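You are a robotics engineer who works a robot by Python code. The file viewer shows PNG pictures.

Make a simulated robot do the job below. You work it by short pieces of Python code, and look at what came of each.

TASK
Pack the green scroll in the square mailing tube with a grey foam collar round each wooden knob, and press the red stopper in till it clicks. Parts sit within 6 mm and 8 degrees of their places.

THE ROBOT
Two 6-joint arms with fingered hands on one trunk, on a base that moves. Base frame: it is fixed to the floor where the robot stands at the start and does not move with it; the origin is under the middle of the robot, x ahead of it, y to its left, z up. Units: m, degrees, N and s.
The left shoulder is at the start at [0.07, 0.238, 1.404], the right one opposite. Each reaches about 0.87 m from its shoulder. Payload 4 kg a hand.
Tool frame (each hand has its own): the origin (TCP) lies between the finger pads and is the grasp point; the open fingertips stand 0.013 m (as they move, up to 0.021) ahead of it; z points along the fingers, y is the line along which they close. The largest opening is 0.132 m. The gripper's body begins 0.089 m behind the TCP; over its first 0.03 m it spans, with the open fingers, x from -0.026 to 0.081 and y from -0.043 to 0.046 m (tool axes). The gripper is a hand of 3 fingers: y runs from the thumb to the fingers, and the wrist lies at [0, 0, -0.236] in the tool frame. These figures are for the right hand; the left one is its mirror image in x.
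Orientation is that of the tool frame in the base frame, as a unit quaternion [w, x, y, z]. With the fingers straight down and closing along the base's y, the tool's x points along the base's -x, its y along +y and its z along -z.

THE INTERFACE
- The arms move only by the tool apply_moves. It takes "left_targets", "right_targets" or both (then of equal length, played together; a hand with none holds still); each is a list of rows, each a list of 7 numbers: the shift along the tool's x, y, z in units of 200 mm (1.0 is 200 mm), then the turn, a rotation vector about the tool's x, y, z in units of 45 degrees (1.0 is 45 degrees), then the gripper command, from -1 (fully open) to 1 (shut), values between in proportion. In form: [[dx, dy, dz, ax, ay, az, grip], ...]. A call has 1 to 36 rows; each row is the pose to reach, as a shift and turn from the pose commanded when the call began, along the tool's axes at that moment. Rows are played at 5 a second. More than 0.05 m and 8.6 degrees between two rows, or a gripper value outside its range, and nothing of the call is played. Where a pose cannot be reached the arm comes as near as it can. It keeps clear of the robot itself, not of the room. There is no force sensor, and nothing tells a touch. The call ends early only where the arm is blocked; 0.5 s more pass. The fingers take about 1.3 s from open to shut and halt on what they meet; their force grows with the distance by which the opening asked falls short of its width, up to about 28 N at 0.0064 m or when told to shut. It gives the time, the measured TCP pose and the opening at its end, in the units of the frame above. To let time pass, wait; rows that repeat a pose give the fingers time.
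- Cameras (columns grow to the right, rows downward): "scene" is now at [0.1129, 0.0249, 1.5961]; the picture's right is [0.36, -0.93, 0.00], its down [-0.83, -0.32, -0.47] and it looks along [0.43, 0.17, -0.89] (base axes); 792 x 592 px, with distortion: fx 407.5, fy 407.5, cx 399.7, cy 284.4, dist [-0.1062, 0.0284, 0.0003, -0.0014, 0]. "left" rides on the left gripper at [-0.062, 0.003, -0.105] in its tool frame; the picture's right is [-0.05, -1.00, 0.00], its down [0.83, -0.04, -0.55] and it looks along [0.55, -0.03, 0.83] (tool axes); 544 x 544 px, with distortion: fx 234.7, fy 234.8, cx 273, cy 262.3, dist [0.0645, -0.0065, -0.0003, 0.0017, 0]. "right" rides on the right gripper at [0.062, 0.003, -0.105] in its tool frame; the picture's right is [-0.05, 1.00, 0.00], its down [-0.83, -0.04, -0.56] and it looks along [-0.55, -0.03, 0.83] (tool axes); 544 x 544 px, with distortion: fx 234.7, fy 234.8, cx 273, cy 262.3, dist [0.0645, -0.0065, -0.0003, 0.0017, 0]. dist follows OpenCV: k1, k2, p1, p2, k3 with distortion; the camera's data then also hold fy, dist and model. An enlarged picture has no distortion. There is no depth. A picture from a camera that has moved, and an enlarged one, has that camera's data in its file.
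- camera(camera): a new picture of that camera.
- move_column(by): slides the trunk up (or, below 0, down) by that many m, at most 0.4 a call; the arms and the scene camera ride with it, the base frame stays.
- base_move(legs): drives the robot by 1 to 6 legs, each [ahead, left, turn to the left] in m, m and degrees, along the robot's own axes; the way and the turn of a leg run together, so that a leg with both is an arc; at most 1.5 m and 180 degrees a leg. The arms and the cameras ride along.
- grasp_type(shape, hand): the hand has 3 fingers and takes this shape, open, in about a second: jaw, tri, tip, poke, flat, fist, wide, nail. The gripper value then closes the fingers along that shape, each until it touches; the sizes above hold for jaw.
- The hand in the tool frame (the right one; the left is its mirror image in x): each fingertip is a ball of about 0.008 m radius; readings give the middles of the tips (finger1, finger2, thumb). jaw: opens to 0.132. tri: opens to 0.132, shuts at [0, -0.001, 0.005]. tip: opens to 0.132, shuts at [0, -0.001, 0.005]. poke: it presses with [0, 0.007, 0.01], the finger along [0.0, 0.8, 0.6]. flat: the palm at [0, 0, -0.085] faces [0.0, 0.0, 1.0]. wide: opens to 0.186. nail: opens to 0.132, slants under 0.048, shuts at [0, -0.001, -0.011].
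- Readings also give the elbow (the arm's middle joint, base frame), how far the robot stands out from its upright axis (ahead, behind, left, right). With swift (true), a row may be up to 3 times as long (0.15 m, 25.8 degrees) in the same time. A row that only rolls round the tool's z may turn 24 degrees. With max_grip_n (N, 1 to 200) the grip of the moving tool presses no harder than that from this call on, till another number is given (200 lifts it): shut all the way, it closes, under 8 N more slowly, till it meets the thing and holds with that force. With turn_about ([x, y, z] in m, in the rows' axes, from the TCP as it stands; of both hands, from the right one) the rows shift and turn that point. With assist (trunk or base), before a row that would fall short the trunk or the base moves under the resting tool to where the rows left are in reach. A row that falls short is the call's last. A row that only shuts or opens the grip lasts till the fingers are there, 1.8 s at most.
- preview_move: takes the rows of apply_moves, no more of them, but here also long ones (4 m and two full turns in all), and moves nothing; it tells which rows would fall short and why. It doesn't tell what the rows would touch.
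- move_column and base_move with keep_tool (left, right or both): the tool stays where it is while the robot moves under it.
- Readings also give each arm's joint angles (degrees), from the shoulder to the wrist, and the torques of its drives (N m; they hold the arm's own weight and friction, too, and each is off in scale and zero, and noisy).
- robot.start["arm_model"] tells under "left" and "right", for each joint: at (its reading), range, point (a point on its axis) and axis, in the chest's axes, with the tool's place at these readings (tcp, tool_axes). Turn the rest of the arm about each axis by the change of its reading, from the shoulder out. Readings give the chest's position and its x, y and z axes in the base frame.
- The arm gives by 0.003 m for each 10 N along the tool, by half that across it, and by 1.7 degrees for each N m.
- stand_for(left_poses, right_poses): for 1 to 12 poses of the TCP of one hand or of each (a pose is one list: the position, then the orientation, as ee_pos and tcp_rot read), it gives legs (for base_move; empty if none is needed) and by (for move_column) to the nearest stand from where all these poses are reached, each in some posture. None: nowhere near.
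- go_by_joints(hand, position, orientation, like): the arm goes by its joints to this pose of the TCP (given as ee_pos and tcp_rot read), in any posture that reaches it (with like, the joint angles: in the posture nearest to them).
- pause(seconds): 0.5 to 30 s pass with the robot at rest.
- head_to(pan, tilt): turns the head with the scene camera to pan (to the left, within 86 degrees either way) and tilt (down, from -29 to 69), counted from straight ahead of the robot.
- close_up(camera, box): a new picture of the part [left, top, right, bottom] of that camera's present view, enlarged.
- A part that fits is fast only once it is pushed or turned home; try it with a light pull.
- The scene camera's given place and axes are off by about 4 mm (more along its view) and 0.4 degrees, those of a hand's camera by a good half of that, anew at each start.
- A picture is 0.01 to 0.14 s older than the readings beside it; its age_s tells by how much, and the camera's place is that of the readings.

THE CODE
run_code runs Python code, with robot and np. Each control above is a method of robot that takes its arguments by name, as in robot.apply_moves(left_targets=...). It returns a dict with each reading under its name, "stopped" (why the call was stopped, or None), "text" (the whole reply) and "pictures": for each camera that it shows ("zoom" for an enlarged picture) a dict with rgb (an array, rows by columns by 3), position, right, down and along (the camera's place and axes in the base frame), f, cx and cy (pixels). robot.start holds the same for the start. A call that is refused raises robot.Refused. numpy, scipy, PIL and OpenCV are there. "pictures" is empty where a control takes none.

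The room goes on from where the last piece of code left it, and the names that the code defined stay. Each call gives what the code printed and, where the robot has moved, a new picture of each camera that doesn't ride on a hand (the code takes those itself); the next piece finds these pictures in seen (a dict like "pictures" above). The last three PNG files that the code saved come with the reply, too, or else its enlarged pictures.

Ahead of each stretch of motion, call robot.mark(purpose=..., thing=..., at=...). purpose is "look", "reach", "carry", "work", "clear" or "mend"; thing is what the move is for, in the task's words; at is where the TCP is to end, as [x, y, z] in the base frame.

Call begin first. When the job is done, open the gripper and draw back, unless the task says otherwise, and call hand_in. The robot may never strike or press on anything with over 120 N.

Request:
begin()

```text
The code runs in /workdir/runs/start0.
t: 0.0
left_ee_pos: [0.2626, 0.8106, 1.0271]
left_tcp_rot: [0.0, 0.0, 1.0, -0.001]
left_grip_width: 0.132
left_shape: jaw
left_fingertips: [[-0.0122, 0.0738, 0.0046], [0.0126, 0.0736, 0.0048], [0.0006, -0.0748, 0.0035]]
left_joint angles: [-8.2, 78.9, 0.0, 39.5, 89.4, -76.3, 38.8]
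left_joint torques: [3.7, 18.73, 0.85, -0.41, 0.04, -0.11, 0.09]
left_elbow: [0.0902, 0.5498, 1.339]
right_ee_pos: [0.4102, -0.3612, 1.1604]
right_tcp_rot: [-0.001, 0.0, 1.0, -0.001]
right_grip_width: 0.1317
right_shape: jaw
right_fingertips: [[0.0117, 0.0744, 0.0048], [-0.0116, 0.0739, 0.0046], [-0.0002, -0.0747, 0.0038]]
right_joint angles: [-23.5, 136.1, 0.0, 122.0, -61.2, 46.5, 120.4]
right_joint torques: [8.83, 8.1, -0.43, -2.37, 0.06, 0.0, 0.05]
right_elbow: [0.1898, -0.459, 1.6054]
trunk travel left (down, up): [-0.85, 0.09]
robot x, y, heading: [0.0028, -0.0002, 0.0]
stands out: [0.467, 0.235, 0.894, 0.537]
chest position: [0.0027, 0.0014, 1.4037]
chest axes: [[1.0, 0.0, -0.0016], [0.0, 1.0, -0.0009], [0.0016, 0.0009, 1.0]]
head pan, tilt: [21.2, 62.1]
at 0 s; pictures: scene
```

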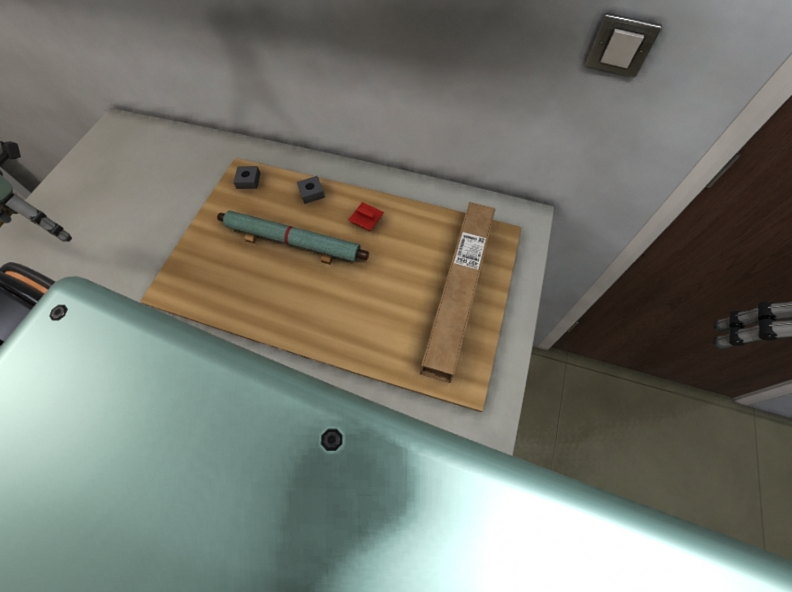

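```python
import json, pickle
print({k:(v if k not in('pictures','text') else '...') for k,v in robot.start.items()})
from PIL import Image
def save(p,name):
    Image.fromarray(np.asarray(p['rgb']).astype(np.uint8)).save(name)
def info(p):
    return {k:v for k,v in p.items() if k!='rgb'}
print(info(robot.start['pictures']['scene']))
Z={}
for n,b in {'parts':[215,140,395,275],'mouth':[385,315,495,397],'tube':[380,190,560,400]}.items():
    r=robot.close_up(camera='scene',box=b)
    Z[n]=r['pictures']['zoom']; save(Z[n],n+'.png'); print(info(Z[n]), Z[n]['rgb'].shape)
```

```text
{'stopped': None, 'text': '...', 't': 0.0, 'left_ee_pos': [0.2626, 0.8106, 1.0271], 'left_tcp_rot': [0.0, 0.0, 1.0, -0.001], 'left_grip_width': 0.132, 'left_shape': 'jaw', 'left_fingertips': [[-0.0122, 0.0738, 0.0046], [0.0126, 0.0736, 0.0048], [0.0006, -0.0748, 0.0035]], 'left_joint angles': [-8.2, 78.9, 0.0, 39.5, 89.4, -76.3, 38.8], 'left_joint torques': [3.7, 18.73, 0.85, -0.41, 0.04, -0.11, 0.09], 'left_elbow': [0.0902, 0.5498, 1.339], 'right_ee_pos': [0.4102, -0.3612, 1.1604], 'right_tcp_rot': [-0.001, 0.0, 1.0, -0.001], 'right_grip_width': 0.1317, 'right_shape': 'jaw', 'right_fingertips': [[0.0117, 0.0744, 0.0048], [-0.0116, 0.0739, 0.0046], [-0.0002, -0.0747, 0.0038]], 'right_joint angles': [-23.5, 136.1, 0.0, 122.0, -61.2, 46.5, 120.4], 'right_joint torques': [8.83, 8.1, -0.43, -2.37, 0.06, 0.0, 0.05], 'right_elbow': [0.1898, -0.459, 1.6054], 'trunk travel left (down, up)': [-0.85, 0.09], 'robot x, y, heading': [0.0028, -0.0002, 0.0], 'stands out': [0.467, 0.235, 0.894, 0.537], 'chest position': [0.0027, 0.0014, 1.4037], 'chest axes': [[1.0, 0.0, -0.0016], [0.0, 1.0, -0.0009], [0.0016, 0.0009, 1.0]], 'head pan, tilt': [21.2, 62.1], 'pictures': '...', 'arm_model': {'left': {'at': [-8.22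, 78.94, 0.0, 39.5, 89.43, -76.29, 38.78], 'range': [[-66.0, 170.0], [-23.0, 147.0], [0.0, 0.0], [2.0, 144.0], [-164.0, 164.0], [-115.0, 115.0], [-172.0, 172.0]], 'point': [[0.0677, 0.1665, 0.0007], [0.0677, 0.2363, 0.0008], [0.0651, 0.3307, -0.0174], [0.0886, 0.551, -0.0641], [0.1267, 0.6461, -0.0882], [0.2573, 0.8086, -0.1388], [0.2574, 0.8086, -0.1938]], 'axis': [[0.0, -1.0, -0.0009], [0.99, 0.0001, -0.1413], [0.0, 0.0, 0.0], [-0.1387, -0.191, -0.9717], [-0.6088, -0.7575, 0.2358], [0.7797, -0.6262, 0.0015], [-0.002, 0.0, 1.0]], 'slides': [False, False, False, False, False, False, False], 'tcp': [0.2578, 0.8086, -0.3751], 'tool_axes': [[-1.0, -0.0002, -0.002], [-0.0002, 1.0, 0.0], [0.002, 0.0, -1.0]]}, 'right': {'at': [-23.5, 136.09, 0.0, 122.01, -61.21, 46.45, 120.4], 'range': [[-66.0, 170.0], [-23.0, 147.0], [0.0, 0.0], [2.0, 144.0], [-164.0, 164.0], [-115.0, 115.0], [-172.0, 172.0]], 'point': [[0.0677, -0.1692, 0.0004], [0.0677, -0.239, 0.0003], [0.0952, -0.3057, 0.0638], [0.1869, -0.4615, 0.2002], [0.2719, -0.4419, 0.1413], [0.4063, -0.3629, -0.0061], [0.4064, -0.3628, -0.0611]], 'axis': [[0.0, -1.0, -0.0009], [-0.9177, -0.0004, 0.3972], [0.0, 0.0, 0.0], [0.2755, 0.7199, 0.6371], [0.6264, 0.3683, -0.687], [-0.5064, 0.8623, 0.0005], [0.0021, 0.0018, -1.0]], 'slides': [False, False, False, False, False, False, False], 'tcp': [0.4068, -0.3625, -0.2424], 'tool_axes': [[-1.0, -0.0005, -0.0021], [-0.0005, 1.0, 0.0018], [0.0021, 0.0018, -1.0]]}}}
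{'position': array([0.1129, 0.0249, 1.5961]), 'right': array([ 3.613e-01, -9.325e-01,  3.000e-04]), 'down': array([-0.8252, -0.3198, -0.4655]), 'along': array([ 0.4342,  0.1679, -0.885 ]), 'f': 407.5, 'cx': 399.7, 'cy': 284.4, 'fy': 407.5, 'dist': array([-0.1062,  0.0284,  0.0003, -0.0014,  0.    ]), 'model': 'radial', 'age_s': 0.091}
{'position': array([0.1129, 0.0249, 1.5961]), 'right': array([ 3.613e-01, -9.325e-01,  3.000e-04]), 'down': array([-0.8252, -0.3198, -0.4655]), 'along': array([ 0.4342,  0.1679, -0.885 ]), 'f': 1710.7, 'cx': 806.2, 'cy': 626.9, 'age_s': 0.091} (588, 792, 3)
{'position': array([0.1129, 0.0249, 1.5961]), 'right': array([ 3.613e-01, -9.325e-01,  3.000e-04]), 'down': array([-0.8252, -0.3198, -0.4655]), 'along': array([ 0.4342,  0.1679, -0.885 ]), 'f': 2866.4, 'cx': 107.7, 'cy': -215.7, 'age_s': 0.091} (588, 792, 3)
{'position': array([0.1129, 0.0249, 1.5961]), 'right': array([ 3.613e-01, -9.325e-01,  3.000e-04]), 'down': array([-0.8252, -0.3198, -0.4655]), 'along': array([ 0.4342,  0.1679, -0.885 ]), 'f': 1112.4, 'cx': 198.2, 'cy': 263.8, 'age_s': 0.091} (588, 792, 3)
at 0 s; pictures: parts.png, mouth.png, tube.png
```

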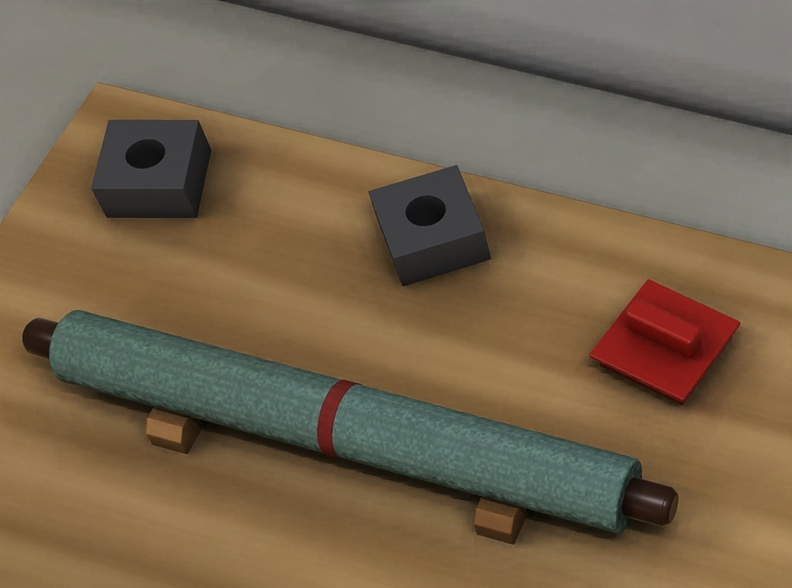

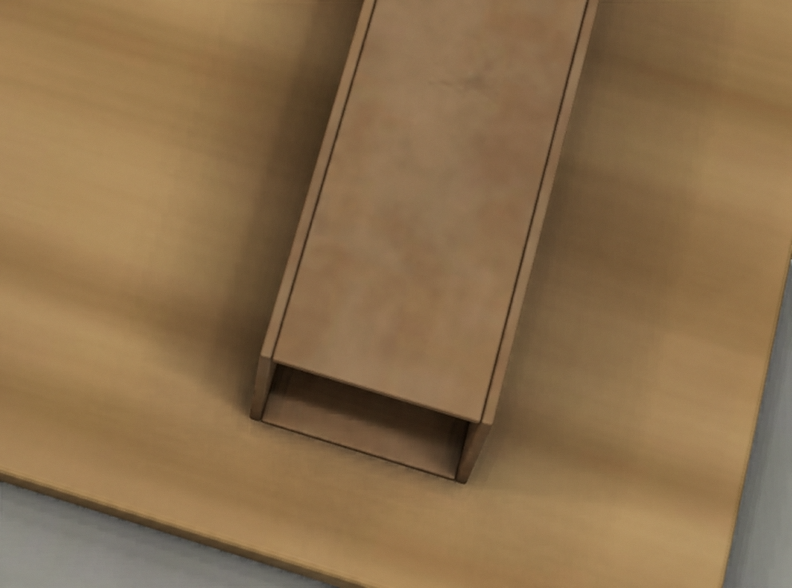

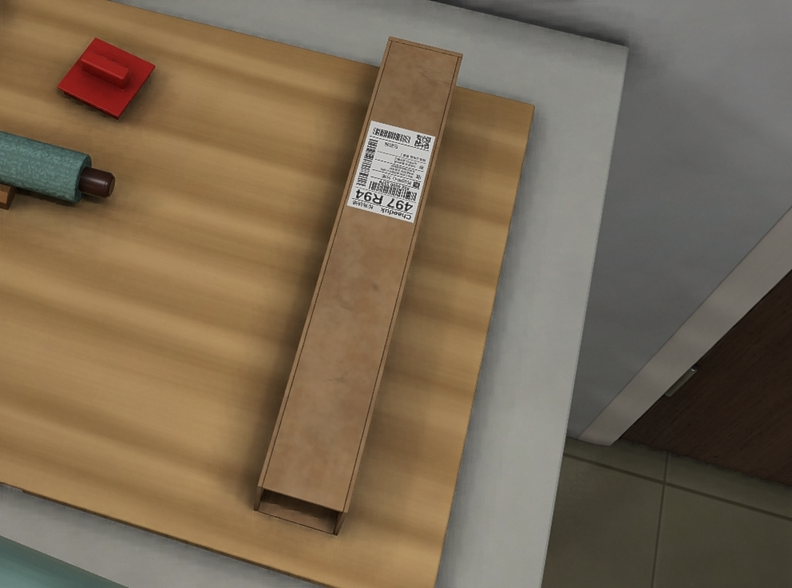

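```python
S0=robot.start['pictures']['scene']
L0=robot.camera(camera='left')['pictures']['left']; R0=robot.camera(camera='right')['pictures']['right']
save(L0,'L0.png'); save(R0,'R0.png'); print(info(L0)); print(info(R0))
```

```text
{'position': array([0.3246, 0.8125, 1.1305]), 'right': array([ 5.200e-02, -9.986e-01, -2.000e-04]), 'down': array([-0.8297, -0.0432,  0.5566]), 'along': array([-0.5559, -0.0288, -0.8308]), 'f': 234.7, 'cx': 273.0, 'cy': 262.3, 'fy': 234.8, 'dist': array([ 0.0645, -0.0065, -0.0003,  0.0017,  0.    ]), 'model': 'radial', 'age_s': 0.067}
{'position': array([ 0.3494, -0.358 ,  1.2655]), 'right': array([ 5.220e-02,  9.987e-01, -9.000e-04]), 'down': array([ 0.8309, -0.0429,  0.5548]), 'along': array([ 0.554 , -0.0298, -0.832 ]), 'f': 234.7, 'cx': 273.0, 'cy': 262.3, 'fy': 234.8, 'dist': array([ 0.0645, -0.0065, -0.0003,  0.0017,  0.    ]), 'model': 'radial', 'age_s': 0.068}
at 0 s; pictures: L0.png, R0.png
```

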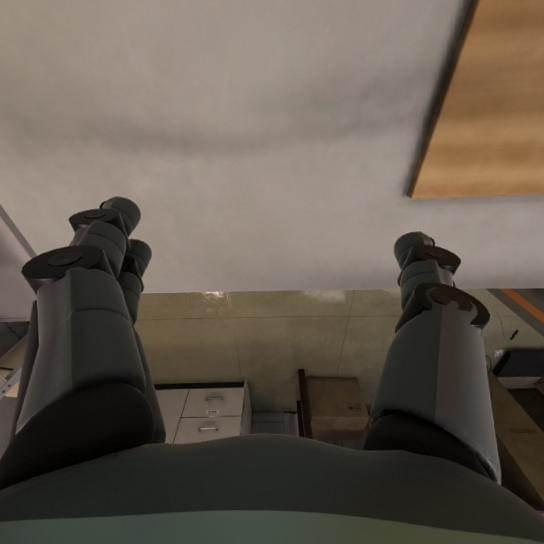

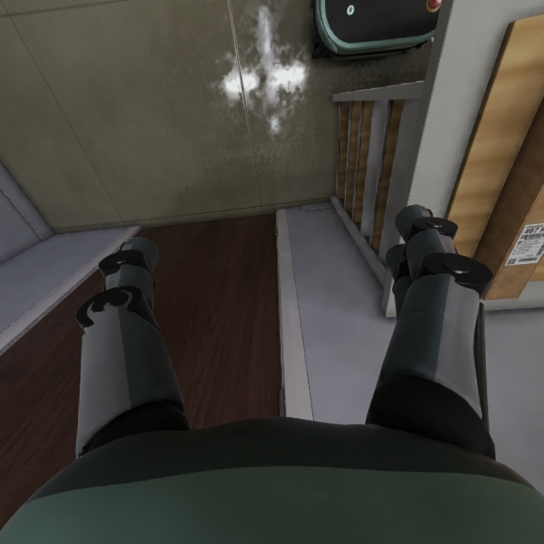

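```python
import cv2
from scipy.spatial.transform import Rotation as Rot
np.set_printoptions(precision=4,suppress=True,linewidth=150)
def ray(p,u,v):
    K=np.array([[p['f'],0,p['cx']],[0,p.get('fy',p['f']),p['cy']],[0,0,1.]])
    d=np.asarray(p.get('dist',np.zeros(5)),float)
    x,y=cv2.undistortPointsIter(np.array([[[u,v]]],float),K,d,None,None,(3,50,1e-10))[0,0]
    r=x*np.asarray(p['right'])+y*np.asarray(p['down'])+np.asarray(p['along'])
    return np.asarray(p['position'],float),r/np.linalg.norm(r)
def proj(p,X):
    X=np.atleast_2d(np.asarray(X,float))-p['position']
    c=np.stack([X@p['right'],X@p['down'],X@p['along']],1)
    K=np.array([[p['f'],0,p['cx']],[0,p.get('fy',p['f']),p['cy']],[0,0,1.]])
    d=np.asarray(p.get('dist',np.zeros(5)),float)
    return cv2.projectPoints(c,np.zeros(3),np.zeros(3),K,d)[0][:,0]
def onz(p,u,v,z):
    o,r=ray(p,u,v); return o+r*(z-o[2])/r[2]
def tri(*obs):
    A=np.zeros((3,3));b=np.zeros(3);rs=[ray(*o) for o in obs]
    for o,r in rs:
        M=np.eye(3)-np.outer(r,r);A+=M;b+=M@o
    X=np.linalg.solve(A,b)
    return X,[round(float(np.linalg.norm(np.cross(X-o,r))),4) for o,r in rs]
def zoom(cam,box,name=None):
    p=robot.close_up(camera=cam,box=[int(b) for b in box])['pictures']['zoom']
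    if name: save(p,name+'.png')
    return p
Z['Lc']=zoom('left',[365,150,455,240],'Lc')
Z['Rc']=zoom('right',[444,0,544,100],'Rc')
Z['Rl']=zoom('right',[444,210,544,310],'Rl')
print(tri((S0,141,301),(L0,410,197)))
print(tri((S0,483,409),(R0,514,20)))
```

```text
(array([0.2427, 0.6514, 0.8603]), [0.0011, 0.0011])
(array([ 0.2956, -0.0665,  0.8478]), [0.0015, 0.0015])
at 0 s; pictures: Lc.png, Rc.png, Rl.png
```

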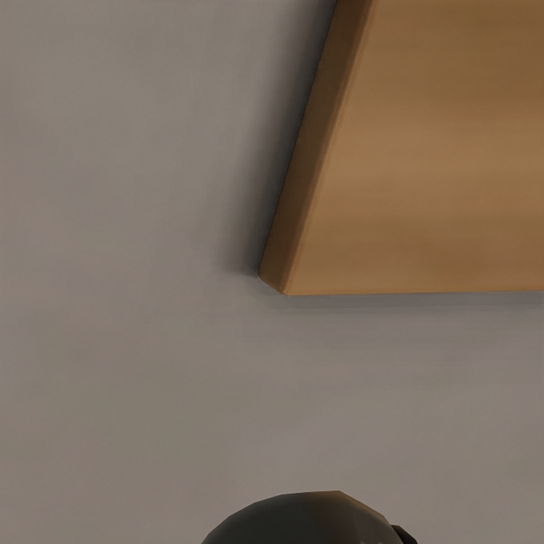

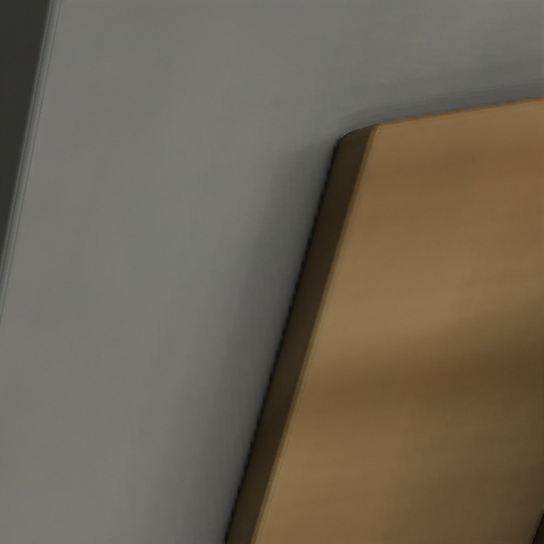

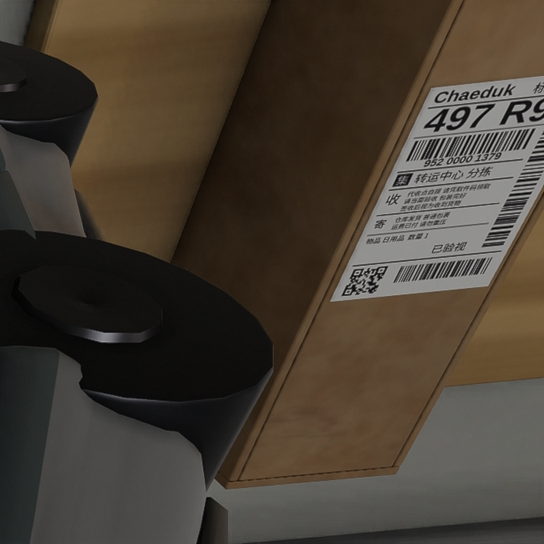

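```python
Z['c1']=zoom('scene',[181,128,313,227],'c1')
Z['c2']=zoom('scene',[280,160,412,259],'c2')
Z['far']=zoom('scene',[425,185,557,284],'far')
```

```text
at 0 s; pictures: c1.png, c2.png, far.png
```

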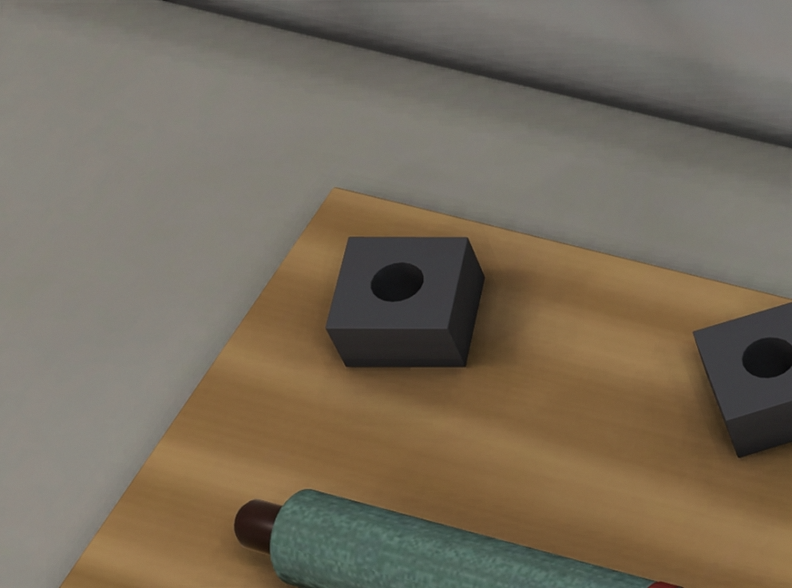

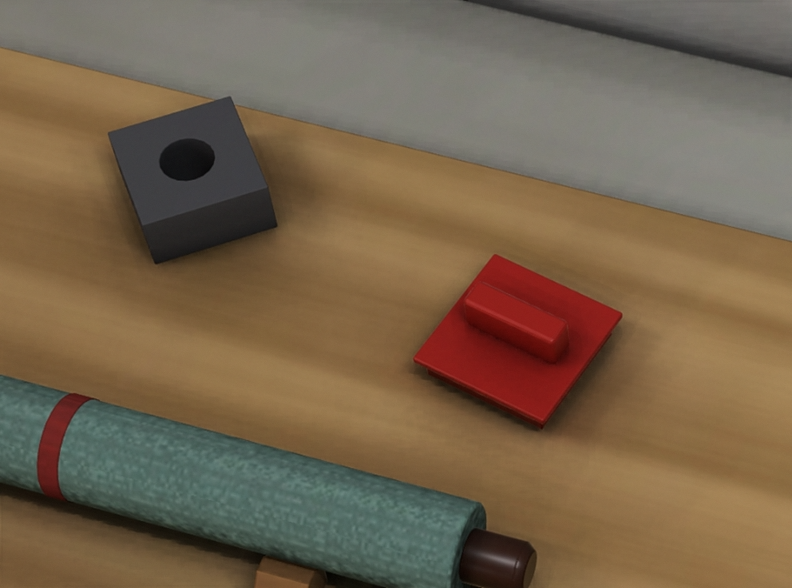

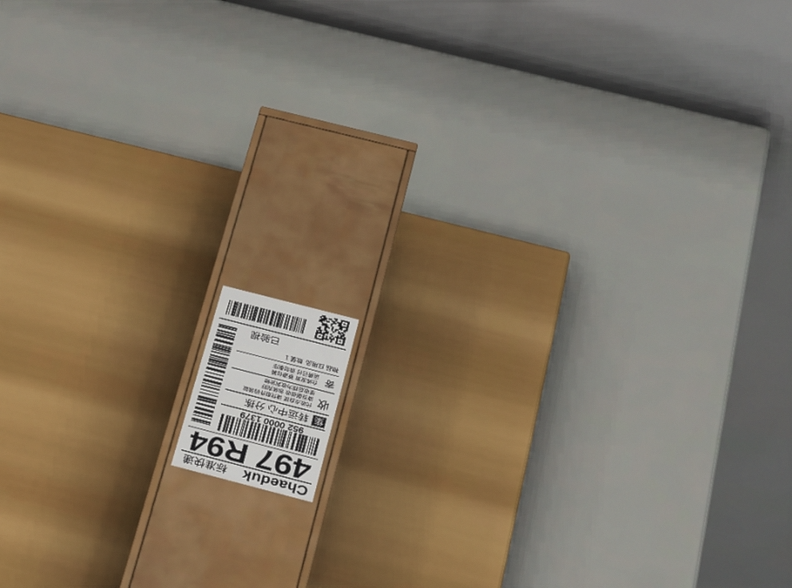

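```python
Z['bl']=zoom('scene',[110,240,242,339],'bl')
Z['br']=zoom('scene',[400,335,532,434],'br')
Z['sc']=zoom('scene',[205,180,385,300],'sc')
```

```text
at 0 s; pictures: bl.png, br.png, sc.png
```

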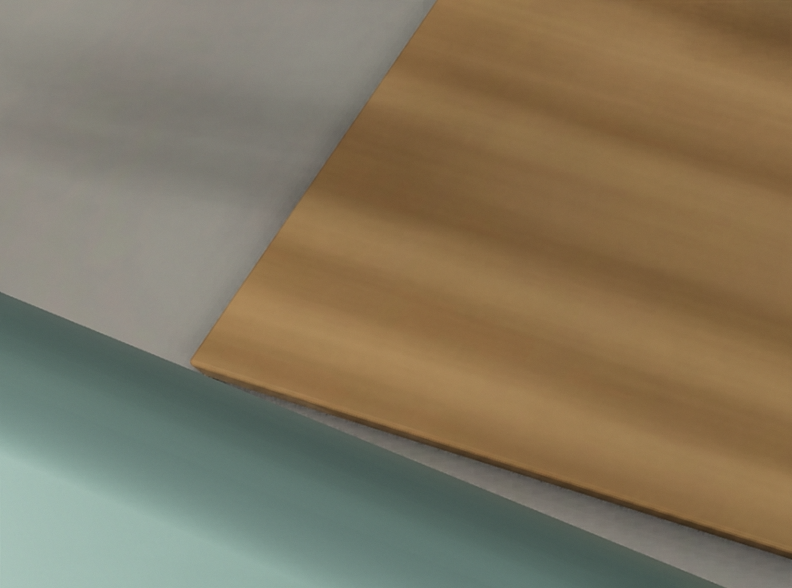

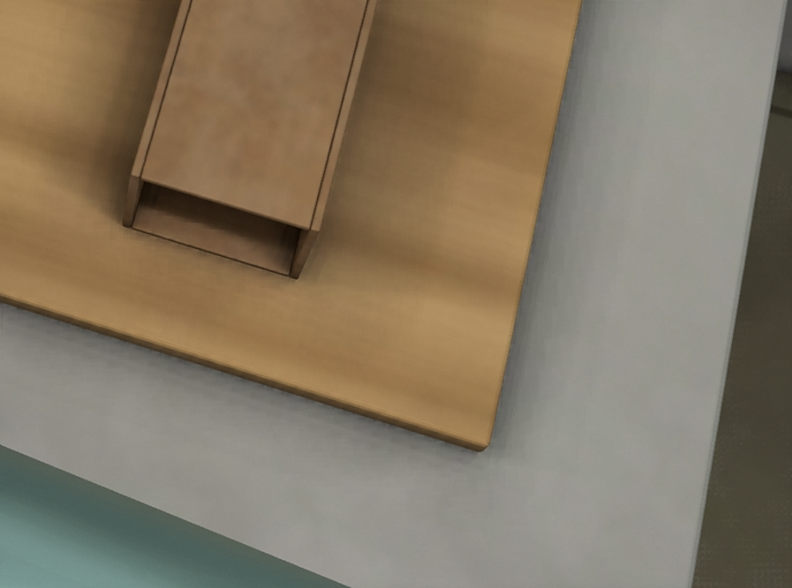

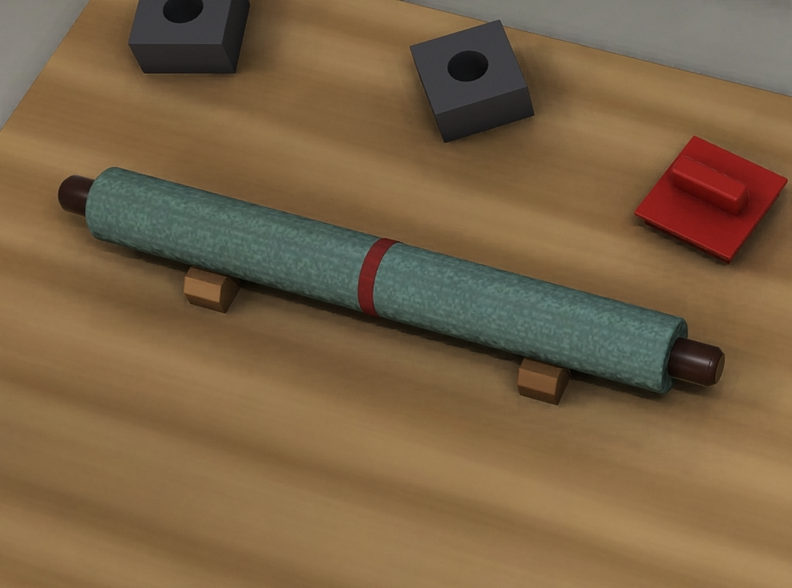

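```python
print('bl',tri((Z['bl'],191,362),(Z['Lc'],286,294)))
print('br',tri((Z['br'],488,446),(Z['Rc'],376,125)))
print('label',tri((Z['far'],358,320),(Z['Rl'],331,301)))
print('label',tri((Z['far'],313,502),(Z['Rl'],431,87)))
print('label',tri((Z['far'],224,286),(Z['Rl'],489,286)))
print('far',tri((Z['far'],261,107),(Z['Rl'],397,473)))
print('far',tri((Z['far'],417,145),(Z['Rl'],224,488)))
def vert(p,top,bot,zb):
    B=onz(p,*bot,zb); o,r=ray(p,*top)
    t=np.dot((B-o)[:2],r[:2])/np.dot(r[:2],r[:2]); return B,o+t*r
for zb in (0.85,0.856):
    print('zb',zb)
    print('tubeL',vert(Z['mouth'],(261,354),(250,417),zb)); print('tubeR',vert(Z['mouth'],(493,424),(466,483),zb))
    print('c1',vert(Z['c1'],(326,329),(346,366),zb),vert(Z['c1'],(447,329),(465,366),zb))
    print('c2',vert(Z['c2'],(141,224),(156,263),zb),vert(Z['c2'],(267,186),(277,226),zb))
    print('board',[onz(p,u,v,zb) for p,u,v in[(Z['bl'],191,362),(Z['br'],488,446),(Z['far'],570,253),(Z['c1'],334,187)]])
```

```text
bl (array([0.2411, 0.6502, 0.8621]), [0.0008, 0.0008])
br (array([ 0.2939, -0.0659,  0.848 ]), [0.0012, 0.0012])
label (array([0.6123, 0.0298, 0.9106]), [0.0005, 0.0005])
label (array([0.5362, 0.0242, 0.9102]), [0.0005, 0.0005])
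label (array([0.6089, 0.0776, 0.9109]), [0.0004, 0.0004])
far (array([0.6903, 0.0884, 0.9104]), [0.0002, 0.0002])
far (array([0.6948, 0.0304, 0.9098]), [0.0004, 0.0004])
zb 0.85
tubeL (array([0.3168, 0.0634, 0.85  ]), array([0.3169, 0.0633, 0.9074]))
tubeR (array([0.3208, 0.005 , 0.85  ]), array([0.3208, 0.0048, 0.9077]))
c1 (array([0.5798, 0.6284, 0.85  ]), array([0.5797, 0.6284, 0.8728])) (array([0.5981, 0.5812, 0.85  ]), array([0.5978, 0.5814, 0.8729]))
c2 (array([0.5968, 0.4501, 0.85  ]), array([0.5962, 0.4507, 0.874 ])) (array([0.6312, 0.4134, 0.85  ]), array([0.6311, 0.4134, 0.874 ]))
board [array([0.2441, 0.6602, 0.85  ]), array([ 0.2924, -0.0661,  0.85  ]), array([ 0.7155, -0.0376,  0.85  ]), array([0.6671, 0.6891, 0.85  ])]
zb 0.856
tubeL (array([0.3152, 0.0631, 0.856 ]), array([0.3152, 0.063 , 0.913 ]))
tubeR (array([0.3191, 0.0052, 0.856 ]), array([0.3191, 0.005 , 0.9132]))
c1 (array([0.576 , 0.6235, 0.856 ]), array([0.5759, 0.6236, 0.8786])) (array([0.5942, 0.5767, 0.856 ]), array([0.5939, 0.5769, 0.8787]))
c2 (array([0.5929, 0.4466, 0.856 ]), array([0.5924, 0.4473, 0.8798])) (array([0.627 , 0.4103, 0.856 ]), array([0.627 , 0.4103, 0.8798]))
board [array([0.243, 0.655, 0.856]), array([ 0.2909, -0.0654,  0.856 ]), array([ 0.7106, -0.0371,  0.856 ]), array([0.6626, 0.6837, 0.856 ])]
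at 0 s; pictures: none, as the robot has not moved
```

```python
zb=0.853
def quad(p,pts,z):
    P=np.array([onz(p,u,v,z) for u,v in pts]); 
    e=np.roll(P,-1,0)-P
    return P.mean(0),np.linalg.norm(e,axis=1),np.degrees(np.arctan2(e[:,1],e[:,0]))
print('c1',quad(Z['c1'],[(326,329),(447,329),(468,237),(349,237)],zb+.0235))
print('c2',quad(Z['c2'],[(141,224),(267,186),(230,97),(108,133)],zb+.0235))
print('hole1',np.linalg.norm(onz(Z['c1'],371,285,zb+.0235)-onz(Z['c1'],424,279,zb+.0235)))
print('hole2',np.linalg.norm(onz(Z['c2'],159.5,161,zb+.0235)-onz(Z['c2'],215,158,zb+.0235)))
print('st',quad(Z['c2'],[(414,359),(543,423),(623,315),(496,254)],zb+.015))
print('st handle',quad(Z['c2'],[(464,300),(553,342),(567,321),(480,280)],zb+.03))
print('tube inner',np.linalg.norm(onz(Z['mouth'],272,359,zb+.058)-onz(Z['mouth'],481,422,zb+.058)))
for h in (.025,.03,.035):
    a=onz(Z['sc'],66,192,zb+h);b=onz(Z['sc'],718,367,zb+h)
    print('scroll',h,a,b,np.linalg.norm(a-b),np.degrees(np.arctan2(*(a-b)[[1,0]])))
print('rests',[onz(Z['sc'],u,v,zb) for u,v in[(189,305),(224,311),(519,396),(557,404)]])
def dia(p,a,b,X):
    r1=ray(p,*a)[1];r2=ray(p,*b)[1]; return np.arccos(r1@r2)*np.linalg.norm(X-p['position'])
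print('body',dia(Z['c2'],(400,484),(376,579),onz(Z['c2'],388,530,zb+.03)),'knob',dia(Z['c2'],(505,535),(494,583),onz(Z['c2'],500,560,zb+.03)))
print('table edge',[onz(L0,u,v,zb-.012) for u,v in[(160,292),(380,289)]], [onz(S0,u,v,zb-.012) for u,v in[(554,207),(513,450),(113,108),(30,192)]])
print('base',[onz(R0,u,v,0.25) for u,v in[(315,5),(335,52),(420,42)]],'cab',[onz(R0,u,v,0.0) for u,v in[(333,97),(333,200)]])
def big(p,box,name,s=4):
    im=Image.fromarray(np.asarray(p['rgb']).astype(np.uint8)).crop(box)
    im=im.resize((im.width*s,im.height*s),Image.BICUBIC); im.save(name+'.png')
big(Z['c2'],(400,240,640,440),'b1',4)
Z['kn']=zoom('scene',[300,205,432,304]); big(Z['kn'],(270,220,470,370),'b2',5)
big(Z['c2'],(95,85,295,275),'b3',4)
```

```text
c1 (array([0.6102, 0.6112, 0.8765]), array([0.0502, 0.051 , 0.0506, 0.051 ]), array([ -68.8055,   20.8738,  111.1958, -158.6562]))
c2 (array([0.63  , 0.4476, 0.8765]), array([0.0509, 0.0496, 0.0503, 0.0495]), array([ -46.9157,   43.5111,  133.1642, -137.166 ]))
hole1 0.021904674089476116
hole2 0.02177742627733866
st (array([0.6035, 0.2941, 0.868 ]), array([0.058 , 0.0581, 0.0581, 0.0582]), array([-99.3722,  -8.7906,  80.5492, 171.301 ]))
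st handle (array([0.6042, 0.2946, 0.883 ]), array([0.0394, 0.0109, 0.0387, 0.011 ]), array([-98.6548,  -5.7052,  81.2145, 170.6167]))
tube inner 0.05248080854210289
scroll 0.025 [0.4795 0.6004 0.878 ] [0.5036 0.2471 0.878 ] 0.35412491068397395 93.89696006633459
scroll 0.03 [0.477  0.5964 0.883 ] [0.5009 0.2455 0.883 ] 0.3516592031872189 93.89696006633459
scroll 0.035 [0.4744 0.5923 0.888 ] [0.4982 0.244  0.888 ] 0.34919349569046365 93.89696006633459
rests [array([0.4536, 0.5217, 0.853 ]), array([0.4569, 0.5031, 0.853 ]), array([0.4659, 0.3403, 0.853 ]), array([0.4686, 0.3207, 0.853 ])]
body 0.03493396292137218 knob 0.017432595345273087
table edge [array([0.0644, 0.9801, 0.841 ]), array([0.0889, 0.631 , 0.841 ])] [array([ 0.8103, -0.0993,  0.841 ]), array([ 0.2481, -0.1374,  0.841 ]), array([0.727 , 1.1693, 0.841 ]), array([0.3899, 1.1621, 0.841 ])]
base [array([ 0.1374, -0.2273,  0.25  ]), array([ 0.2385, -0.158 ,  0.25  ]), array([0.237 , 0.0978, 0.25  ])] cab [array([ 0.3503, -0.1011,  0.    ]), array([ 0.8008, -0.055 ,  0.    ])]
at 0 s; pictures: b1.png, b2.png, b3.png
```

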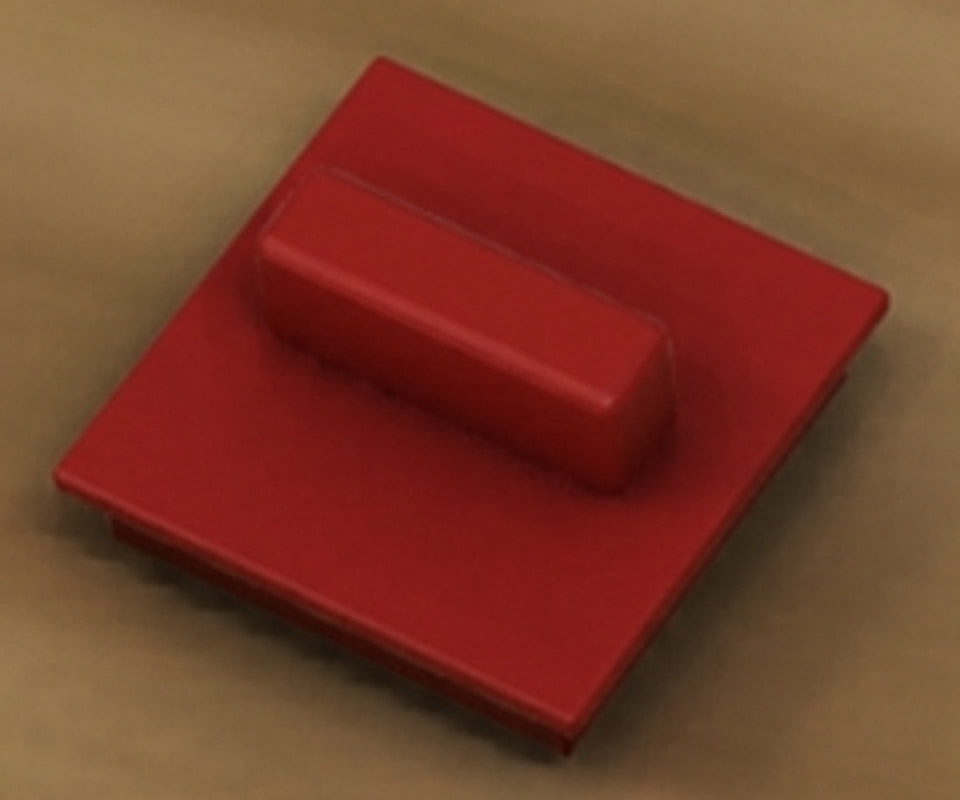

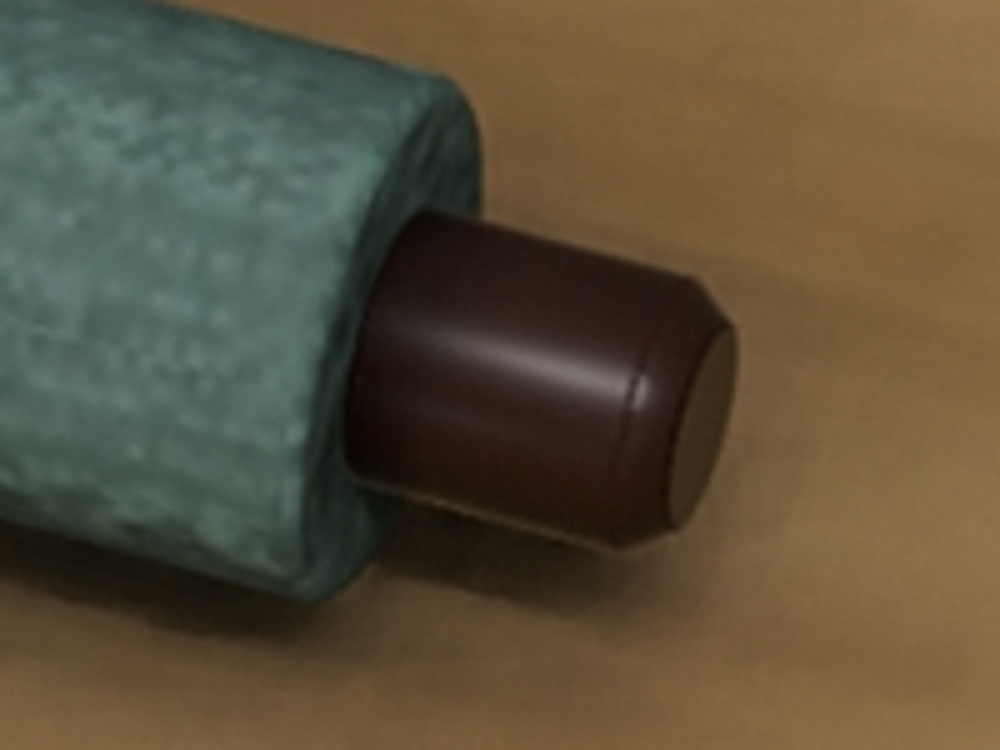

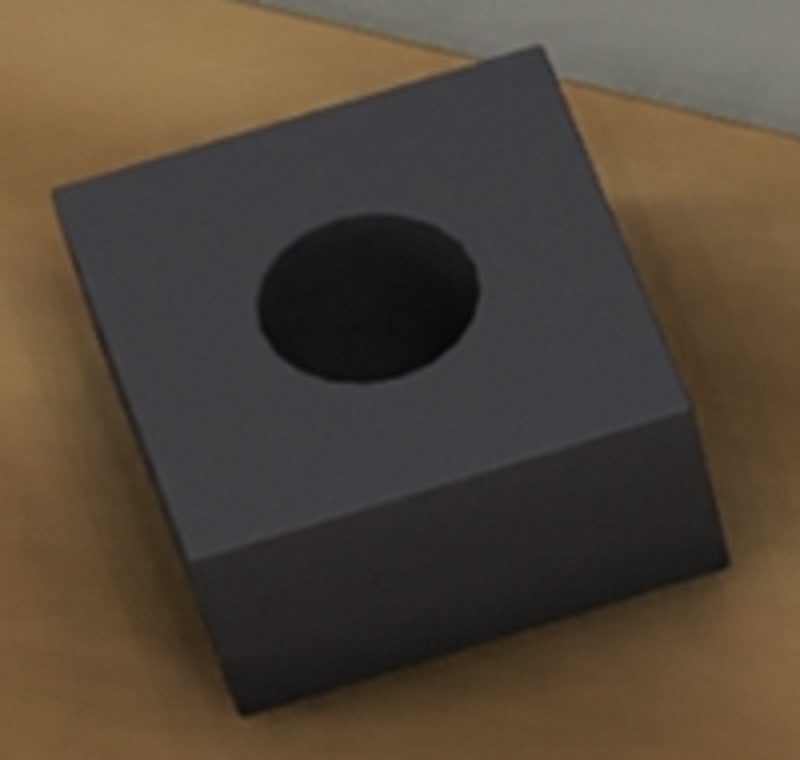

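```python
from scipy.optimize import least_squares
AM=robot.start['arm_model']
def fk(side,q,full=False):
    m=AM[side]; R=np.eye(3); t=np.zeros(3); pts=[]
    for i in range(7):
        p=np.array(m['point'][i]); pts.append(R@p+t)
        a=np.array(m['axis'][i])
        if np.linalg.norm(a)<.5: continue
        Ri=Rot.from_rotvec(a/np.linalg.norm(a)*np.radians(q[i]-m['at'][i])).as_matrix()
        t=R@(p-Ri@p)+t; R=R@Ri
    P=R@np.array(m['tcp'])+t; Rt=R@np.array(m['tool_axes']).T
    return (P,Rt,pts) if full else (P,Rt)
idx=[0,1,3,4,5,6]
def ik(side,P,R,q0,chest=(0.0027,0.0014,1.4037),yaw=0):
    Rc=Rot.from_euler('z',yaw,degrees=True).as_matrix()
    Pc=Rc.T@(np.array(P)-chest); Rr=Rc.T@R
    rg=np.array(AM[side]['range'])[idx]
    def f(x):
        q=np.zeros(7);q[idx]=x;p,r=fk(side,q)
        return np.r_[(p-Pc),0.2*Rot.from_matrix(r@Rr.T).as_rotvec()]
    s=least_squares(f,np.clip(np.array(q0)[idx],rg[:,0]+.1,rg[:,1]-.1),bounds=(rg[:,0],rg[:,1]),x_scale=50,xtol=1e-6,ftol=1e-8)
    q=np.zeros(7);q[idx]=s.x
    el=Rc@fk(side,q,True)[2][3]+chest
    return q,np.linalg.norm(s.fun),el
def unit(v): v=np.array(v,float); return v/np.linalg.norm(v)
def Rzy(z,y):
    z=unit(z); y=np.array(y,float); y=unit(y-z*(y@z)); return np.stack([np.cross(y,z),y,z],1)
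def hd(a): return np.array([np.cos(np.radians(a)),np.sin(np.radians(a)),0])
UP=np.array([0,0,1.])
def q2R(q): return Rot.from_quat([q[1],q[2],q[3],q[0]]).as_matrix()
def R2q(R): x,y,z,w=Rot.from_matrix(R).as_quat(); return [w,x,y,z]
def interp(A,B,n):
    rv=Rot.from_matrix(B[1]@A[1].T).as_rotvec()
    return [(A[0]+(B[0]-A[0])*s,Rot.from_rotvec(rv*s).as_matrix()@A[1]) for s in np.linspace(0,1,n+1)[1:]]
def chain(side,poses,q0,chest,yaw=0,n=5):
    q=np.array(q0,float); Rc=Rot.from_euler('z',yaw,degrees=True).as_matrix()
    p,r=fk(side,q); cur=(Rc@p+chest,Rc@r)
    for name,P,R in poses:
        worst=0;w6=999
        for a in interp(cur,(np.array(P),R),n):
            q,e,el=ik(side,a[0],a[1],q,chest,yaw); worst=max(worst,e); w6=min(w6,abs(q[5]))
        cur=(np.array(P),R)
        print(f'{side} {name:10s}',np.round(q[idx]),'err %.3f worst %.3f minwrist %.0f'%(e,worst,w6),'elbow',np.round(el,2))
    return q
def layout(M,az,inc):
    d=hd(az)*np.cos(np.radians(inc))+UP*np.sin(np.radians(inc))  # out of the mouth
    s=hd(az-90); u=np.cross(s,d)
    return np.array(M),d,s,u
def plan(chest,M,az,inc=12,tilt=35,yaw=4):
    M,d,s,u=layout(M,az,inc)
    M0,d0,s0,u0=layout([0.318,0.034,0.882],183.9,0)
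    c,sn=np.cos(np.radians(tilt)),np.sin(np.radians(tilt))
    chain('right',[('pre',M0-d0*.045+UP*.12,Rzy(-u0*c+d0*sn,s0)),('grip',M0-d0*.045,Rzy(-u0*c+d0*sn,s0)),('hold',M-d*.045,Rzy(-u*c+d*sn,s))],AM['right']['at'],chest,yaw)
    Ri=Rzy(-d,s)
    chain('left',[('c1',[.610,.611,.87],Rzy(-UP,hd(21))),('c1 pre',M+d*.08,Ri),('c1 in',M,Ri),
      ('scroll',[.484,.49,.88],Rzy(-UP,hd(4))),('sc pre',M+d*.27,Rzy(-u,s)),('sc in',M+d*.05,Rzy(-u,s)),
      ('c2',[.63,.448,.87],Rzy(-UP,hd(43))),('c2 pre',M+d*.2,Ri),('c2 in',M,Ri),('st',[.604,.294,.88],Rzy(-UP,hd(-9))),('st pre',M+d*.08,Ri)],AM['left']['at'],chest,yaw)
plan(np.array([-0.012,0.22,1.30]),[0.38,0.33,0.96],94)
print(); plan(np.array([-0.012,0.22,1.22]),[0.36,0.33,0.96],105)
zoom('right',[300,0,460,160],'base')
```

```text
right pre        [-40. 147. 121. -19.  44.  96.] err 0.103 worst 0.103 minwrist 43 elbow [ 0.28 -0.17  1.49]
right grip       [-58. 147. 115. -13.  29.  84.] err 0.120 worst 0.120 minwrist 29 elbow [ 0.33 -0.17  1.42]
right hold       [-59. 147. 135.  88.  40.  64.] err 0.171 worst 0.171 minwrist 30 elbow [ 0.33 -0.17  1.41]
left c1         [ 53.  11.  37.   7. -90.   8.] err 0.000 worst 0.000 minwrist 70 elbow [0.3  0.54 1.13]
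left c1 pre     [ -3.  31.  99. 109. -86.   6.] err 0.000 worst 0.000 minwrist 86 elbow [0.04 0.63 1.03]
left c1 in      [ -3.  16. 102.  94. -89.   9.] err 0.000 worst 0.000 minwrist 87 elbow [0.05 0.55 0.99]
left scroll     [  22.   -0.   93.   -0. -114.    0.] err 0.000 worst 0.002 minwrist 93 elbow [0.18 0.47 1.01]
left sc pre     [   5.   53.  132.   55. -115.   32.] err 0.040 worst 0.048 minwrist 115 elbow [0.07 0.72 1.11]
left sc in      [   3.  -23.  124.  -27. -115.  -16.] err 0.081 worst 0.092 minwrist 115 elbow [0.09 0.34 1.01]
left c2         [ 53.  -5.  37.  -3. -90.  43.] err 0.000 worst 0.045 minwrist 90 elbow [0.31 0.45 1.13]
left c2 pre     [ -3.  50.  89. 128. -90.  -4.] err 0.000 worst 0.000 minwrist 87 elbow [0.04 0.71 1.09]
left c2 in      [ -3.  16. 102.  94. -89.   9.] err 0.000 worst 0.000 minwrist 86 elbow [0.05 0.55 0.99]
left st         [ 50. -21.  41. -13. -93.   3.] err 0.000 worst 0.000 minwrist 93 elbow [0.3  0.36 1.13]
left st pre     [ -3.  31.  99. 109. -86.   6.] err 0.000 worst 0.000 minwrist 86 elbow [0.04 0.63 1.03]

right pre        [-28. 147. 122. -17.  56. 100.] err 0.099 worst 0.099 minwrist 45 elbow [ 0.24 -0.18  1.44]
right grip       [-46. 147. 119. -18.  39.  94.] err 0.107 worst 0.107 minwrist 39 elbow [ 0.3  -0.17  1.39]
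right hold       [-46. 147. 139.  77.  36.  75.] err 0.159 worst 0.159 minwrist 34 elbow [ 0.3  -0.17  1.39]
left c1         [-53. 147.  92. 164. -18.   2.] err 0.112 worst 0.112 minwrist 18 elbow [0.26 0.65 1.36]
left c1 pre     [-24.  62. 124. 134. -49.   3.] err 0.000 worst 0.078 minwrist 16 elbow [-0.01  0.74  1.07]
left c1 in      [-13.  27. 125.  96. -70.  25.] err 0.000 worst 0.000 minwrist 53 elbow [-0.    0.6   0.93]
left scroll     [  21.   -1.  104.   -1. -115.   -0.] err 0.044 worst 0.044 minwrist 81 elbow [0.18 0.47 0.93]
left sc pre     [  12.   74.  142.   84. -115.   62.] err 0.024 worst 0.064 minwrist 115 elbow [0.06 0.77 1.14]
left sc in      [   5.   35.  144.   64. -115.   57.] err 0.140 worst 0.140 minwrist 115 elbow [0.08 0.65 0.96]
left c2         [  54.   -6.   50.   -3. -104.   43.] err 0.000 worst 0.101 minwrist 104 elbow [0.32 0.45 1.06]
left c2 pre     [-28.  81. 104. 164. -69. -22.] err 0.040 worst 0.040 minwrist 48 elbow [0.02 0.78 1.16]
left c2 in      [-13.  27. 125.  96. -70.  25.] err 0.000 worst 0.026 minwrist 47 elbow [-0.    0.6   0.93]
left st         [  52.  -22.   52.  -14. -105.    1.] err 0.000 worst 0.013 minwrist 92 elbow [0.3  0.36 1.06]
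left st pre     [-24.  62. 124. 134. -49.   3.] err 0.000 worst 0.018 minwrist 49 elbow [-0.01  0.74  1.07]
at 0 s; pictures: base.png
```

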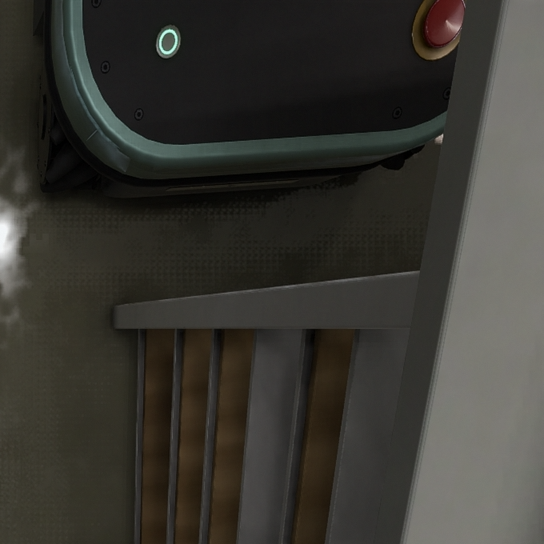

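```python
def rod(a,th):
    K=np.array([[0,-a[2],a[1]],[a[2],0,-a[0]],[-a[1],a[0],0]]); return np.eye(3)+np.sin(th)*K+(1-np.cos(th))*K@K
MM={s:(np.array(AM[s]['point'])[idx],np.array([unit(AM[s]['axis'][i]) for i in idx]),np.array(AM[s]['at'])[idx],np.array(AM[s]['tcp']),np.array(AM[s]['tool_axes']).T,np.array(AM[s]['range'])[idx]) for s in AM}
def fkj(side,x):
    p,a,at,tcp,Rt,rg=MM[side]; R=np.eye(3);t=np.zeros(3);ps=[];ax=[]
    for i in range(6):
        ps.append(R@p[i]+t);ax.append(R@a[i])
        Ri=rod(a[i],np.radians(x[i]-at[i])); t=R@(p[i]-Ri@p[i])+t;R=R@Ri
    P=R@tcp+t; ps=np.array(ps);ax=np.array(ax)
    return P,R@Rt,np.r_[np.cross(ax,P-ps).T,ax.T],ps
def ikf(side,P,R,x0,chest,yaw=0,it=30):
    Rc=rod(UP,np.radians(yaw)); Pc=Rc.T@(np.array(P)-chest);Rr=Rc.T@R; x=np.array(x0,float)
    for k in range(it):
        p,r,J,ps=fkj(side,x)
        e=np.r_[Pc-p,.2*cv2.Rodrigues(Rr@r.T)[0][:,0]]; n=np.linalg.norm(e)
        if n<2e-4: break
        J=J*np.r_[1,1,1,.2,.2,.2][:,None]
        dx=np.degrees(np.linalg.solve(J.T@J+(1e-5+.02*n*n)*np.eye(6),J.T@e)); m=np.abs(dx).max()
        x+=dx*min(1,25/m)
    return x,n,Rc@ps[2]+chest
def margin(side,x,n):
    rg=MM[side][5]
    if n>1e-3: return -20-n*300
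    return min((x-rg[:,0]).min(),(rg[:,1]-x).min(),abs(x[4])-10,(80-x[1]),x[2]-15)
def poses(v):
    cx,cy,cz,yaw,mx,az,tilt,r1,r2,inc=v
    chest=np.array([cx,cy,cz]); 
    # closed end rests on the board 3 cm inside its right edge
    my=-0.03+0.374*np.cos(np.radians(inc))*np.sin(np.radians(az))
    M,d,s,u=layout([mx,my,0.853+0.374*np.sin(np.radians(inc))+.029],az,inc)
    M0,d0,s0,u0=layout([0.318,0.034,0.882],183.9,0)
    c,sn=np.cos(np.radians(tilt)),np.sin(np.radians(tilt))
    Rr=[('hold',M-d*.045,Rzy(-u*c+d*sn,s),[0,10,90,40,-80,0])]
    Ri=Rzy(-d,s)
    def rs(u,s,r): r=np.radians(r); return Rzy(-u*np.cos(r)+s*np.sin(r),s*np.cos(r)+u*np.sin(r))
    a=[40,10,50,0,-90,0];b=[0,30,90,100,-85,0];c_=[10,20,100,20,-80,10]
    L=[('c1',[.610,.611,.875],Rzy(-UP,hd(21)),a),('c1 up',[.610,.611,.95],Rzy(-UP,hd(21)),a),('c1 in',M,Ri,b),
      ('scroll',[.484,.49,.88],rs(UP,hd(4),r1),c_),('sc pre',M+d*.27,rs(u,s,r2),c_),('sc in',M+d*.06,rs(u,s,r2),c_),
      ('c2',[.63,.448,.875],Rzy(-UP,hd(43)),a),('c2 pre',M+d*.22,Ri,b),('st',[.604,.294,.88],Rzy(-UP,hd(-9)),a)]
    return chest,yaw,Rr,L
def score(v,verbose=False):
    chest,yaw,Rr,L=poses(v); ms=[]
    for side,ps in(('right',Rr),('left',L)):
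        for name,P,R,x0 in ps:
            x,n,el=ikf(side,P,R,x0,chest,yaw); m=margin(side,x,n); ms.append(m)
            if verbose: print(side,name,np.round(P,3),np.round(x),'m %.0f'%m,np.round(el,2))
    return np.array(ms)
import time
lo=np.array([-.10,.1,1.2,-25,.33,75,25,0,0,11]);hi=np.array([-.012,.36,1.46,15,.42,115,40,30,60,14])
rng=np.random.default_rng(0)
v=np.array([-.012,.22,1.34,4,.40,90,35,10,30,12.]); f=lambda v:-np.log(np.exp(-score(v)/3).sum())*3
best=f(v);t0=time.time();sg=.15;k=0
while time.time()-t0<40:
    w=np.clip(v+(hi-lo)*sg*rng.normal(size=10)*(rng.random(10)<.4),lo,hi); s_=f(w);k+=1
    if s_>best: best,v=s_,w
print(k,best,v); score(v,True)
```

```text
1540 2.284205550085379 [ -0.0156   0.2956   1.46   -16.3804   0.42   104.821   40.      14.172    0.      11.    ]
right hold [0.431 0.282 0.945] [ 31. -19.  39.  31. -90. -23.] m 4 [0.19 0.1  1.22]
left c1 [0.61  0.611 0.875] [ 29.  25.  42.  23. -75.  19.] m 27 [0.31 0.59 1.22]
left c1 up [0.61  0.611 0.95 ] [ 24.  29.  62.  27. -89.  24.] m 26 [0.29 0.61 1.22]
left c1 in [0.42  0.325 0.953] [-15.  16.  80. 109. -60. -22.] m 39 [0.09 0.6  1.16]
left scroll [0.484 0.49  0.88 ] [ -8.  13.  96.   7. -75.  23.] m 36 [0.12 0.58 1.15]
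left sc pre [0.352 0.581 1.005] [ -24.   42.  127.   32. -104.   54.] m 11 [0.11 0.73 1.23]
left sc in [0.405 0.382 0.965] [  -2.  -16.  105.  -27. -108.   24.] m 7 [0.11 0.41 1.15]
left c2 [0.63  0.448 0.875] [ 38.   9.  36.   7. -74.  52.] m 21 [0.34 0.49 1.23]
left c2 pre [0.365 0.534 0.995] [-36.  47.  80. 149. -67. -42.] m 15 [0.08 0.76 1.27]
left st [0.604 0.294 0.88 ] [ 44.  -6.  26.  -4. -70.  13.] m 11 [0.34 0.4  1.25]
at 0 s; pictures: none, as the robot has not moved
```

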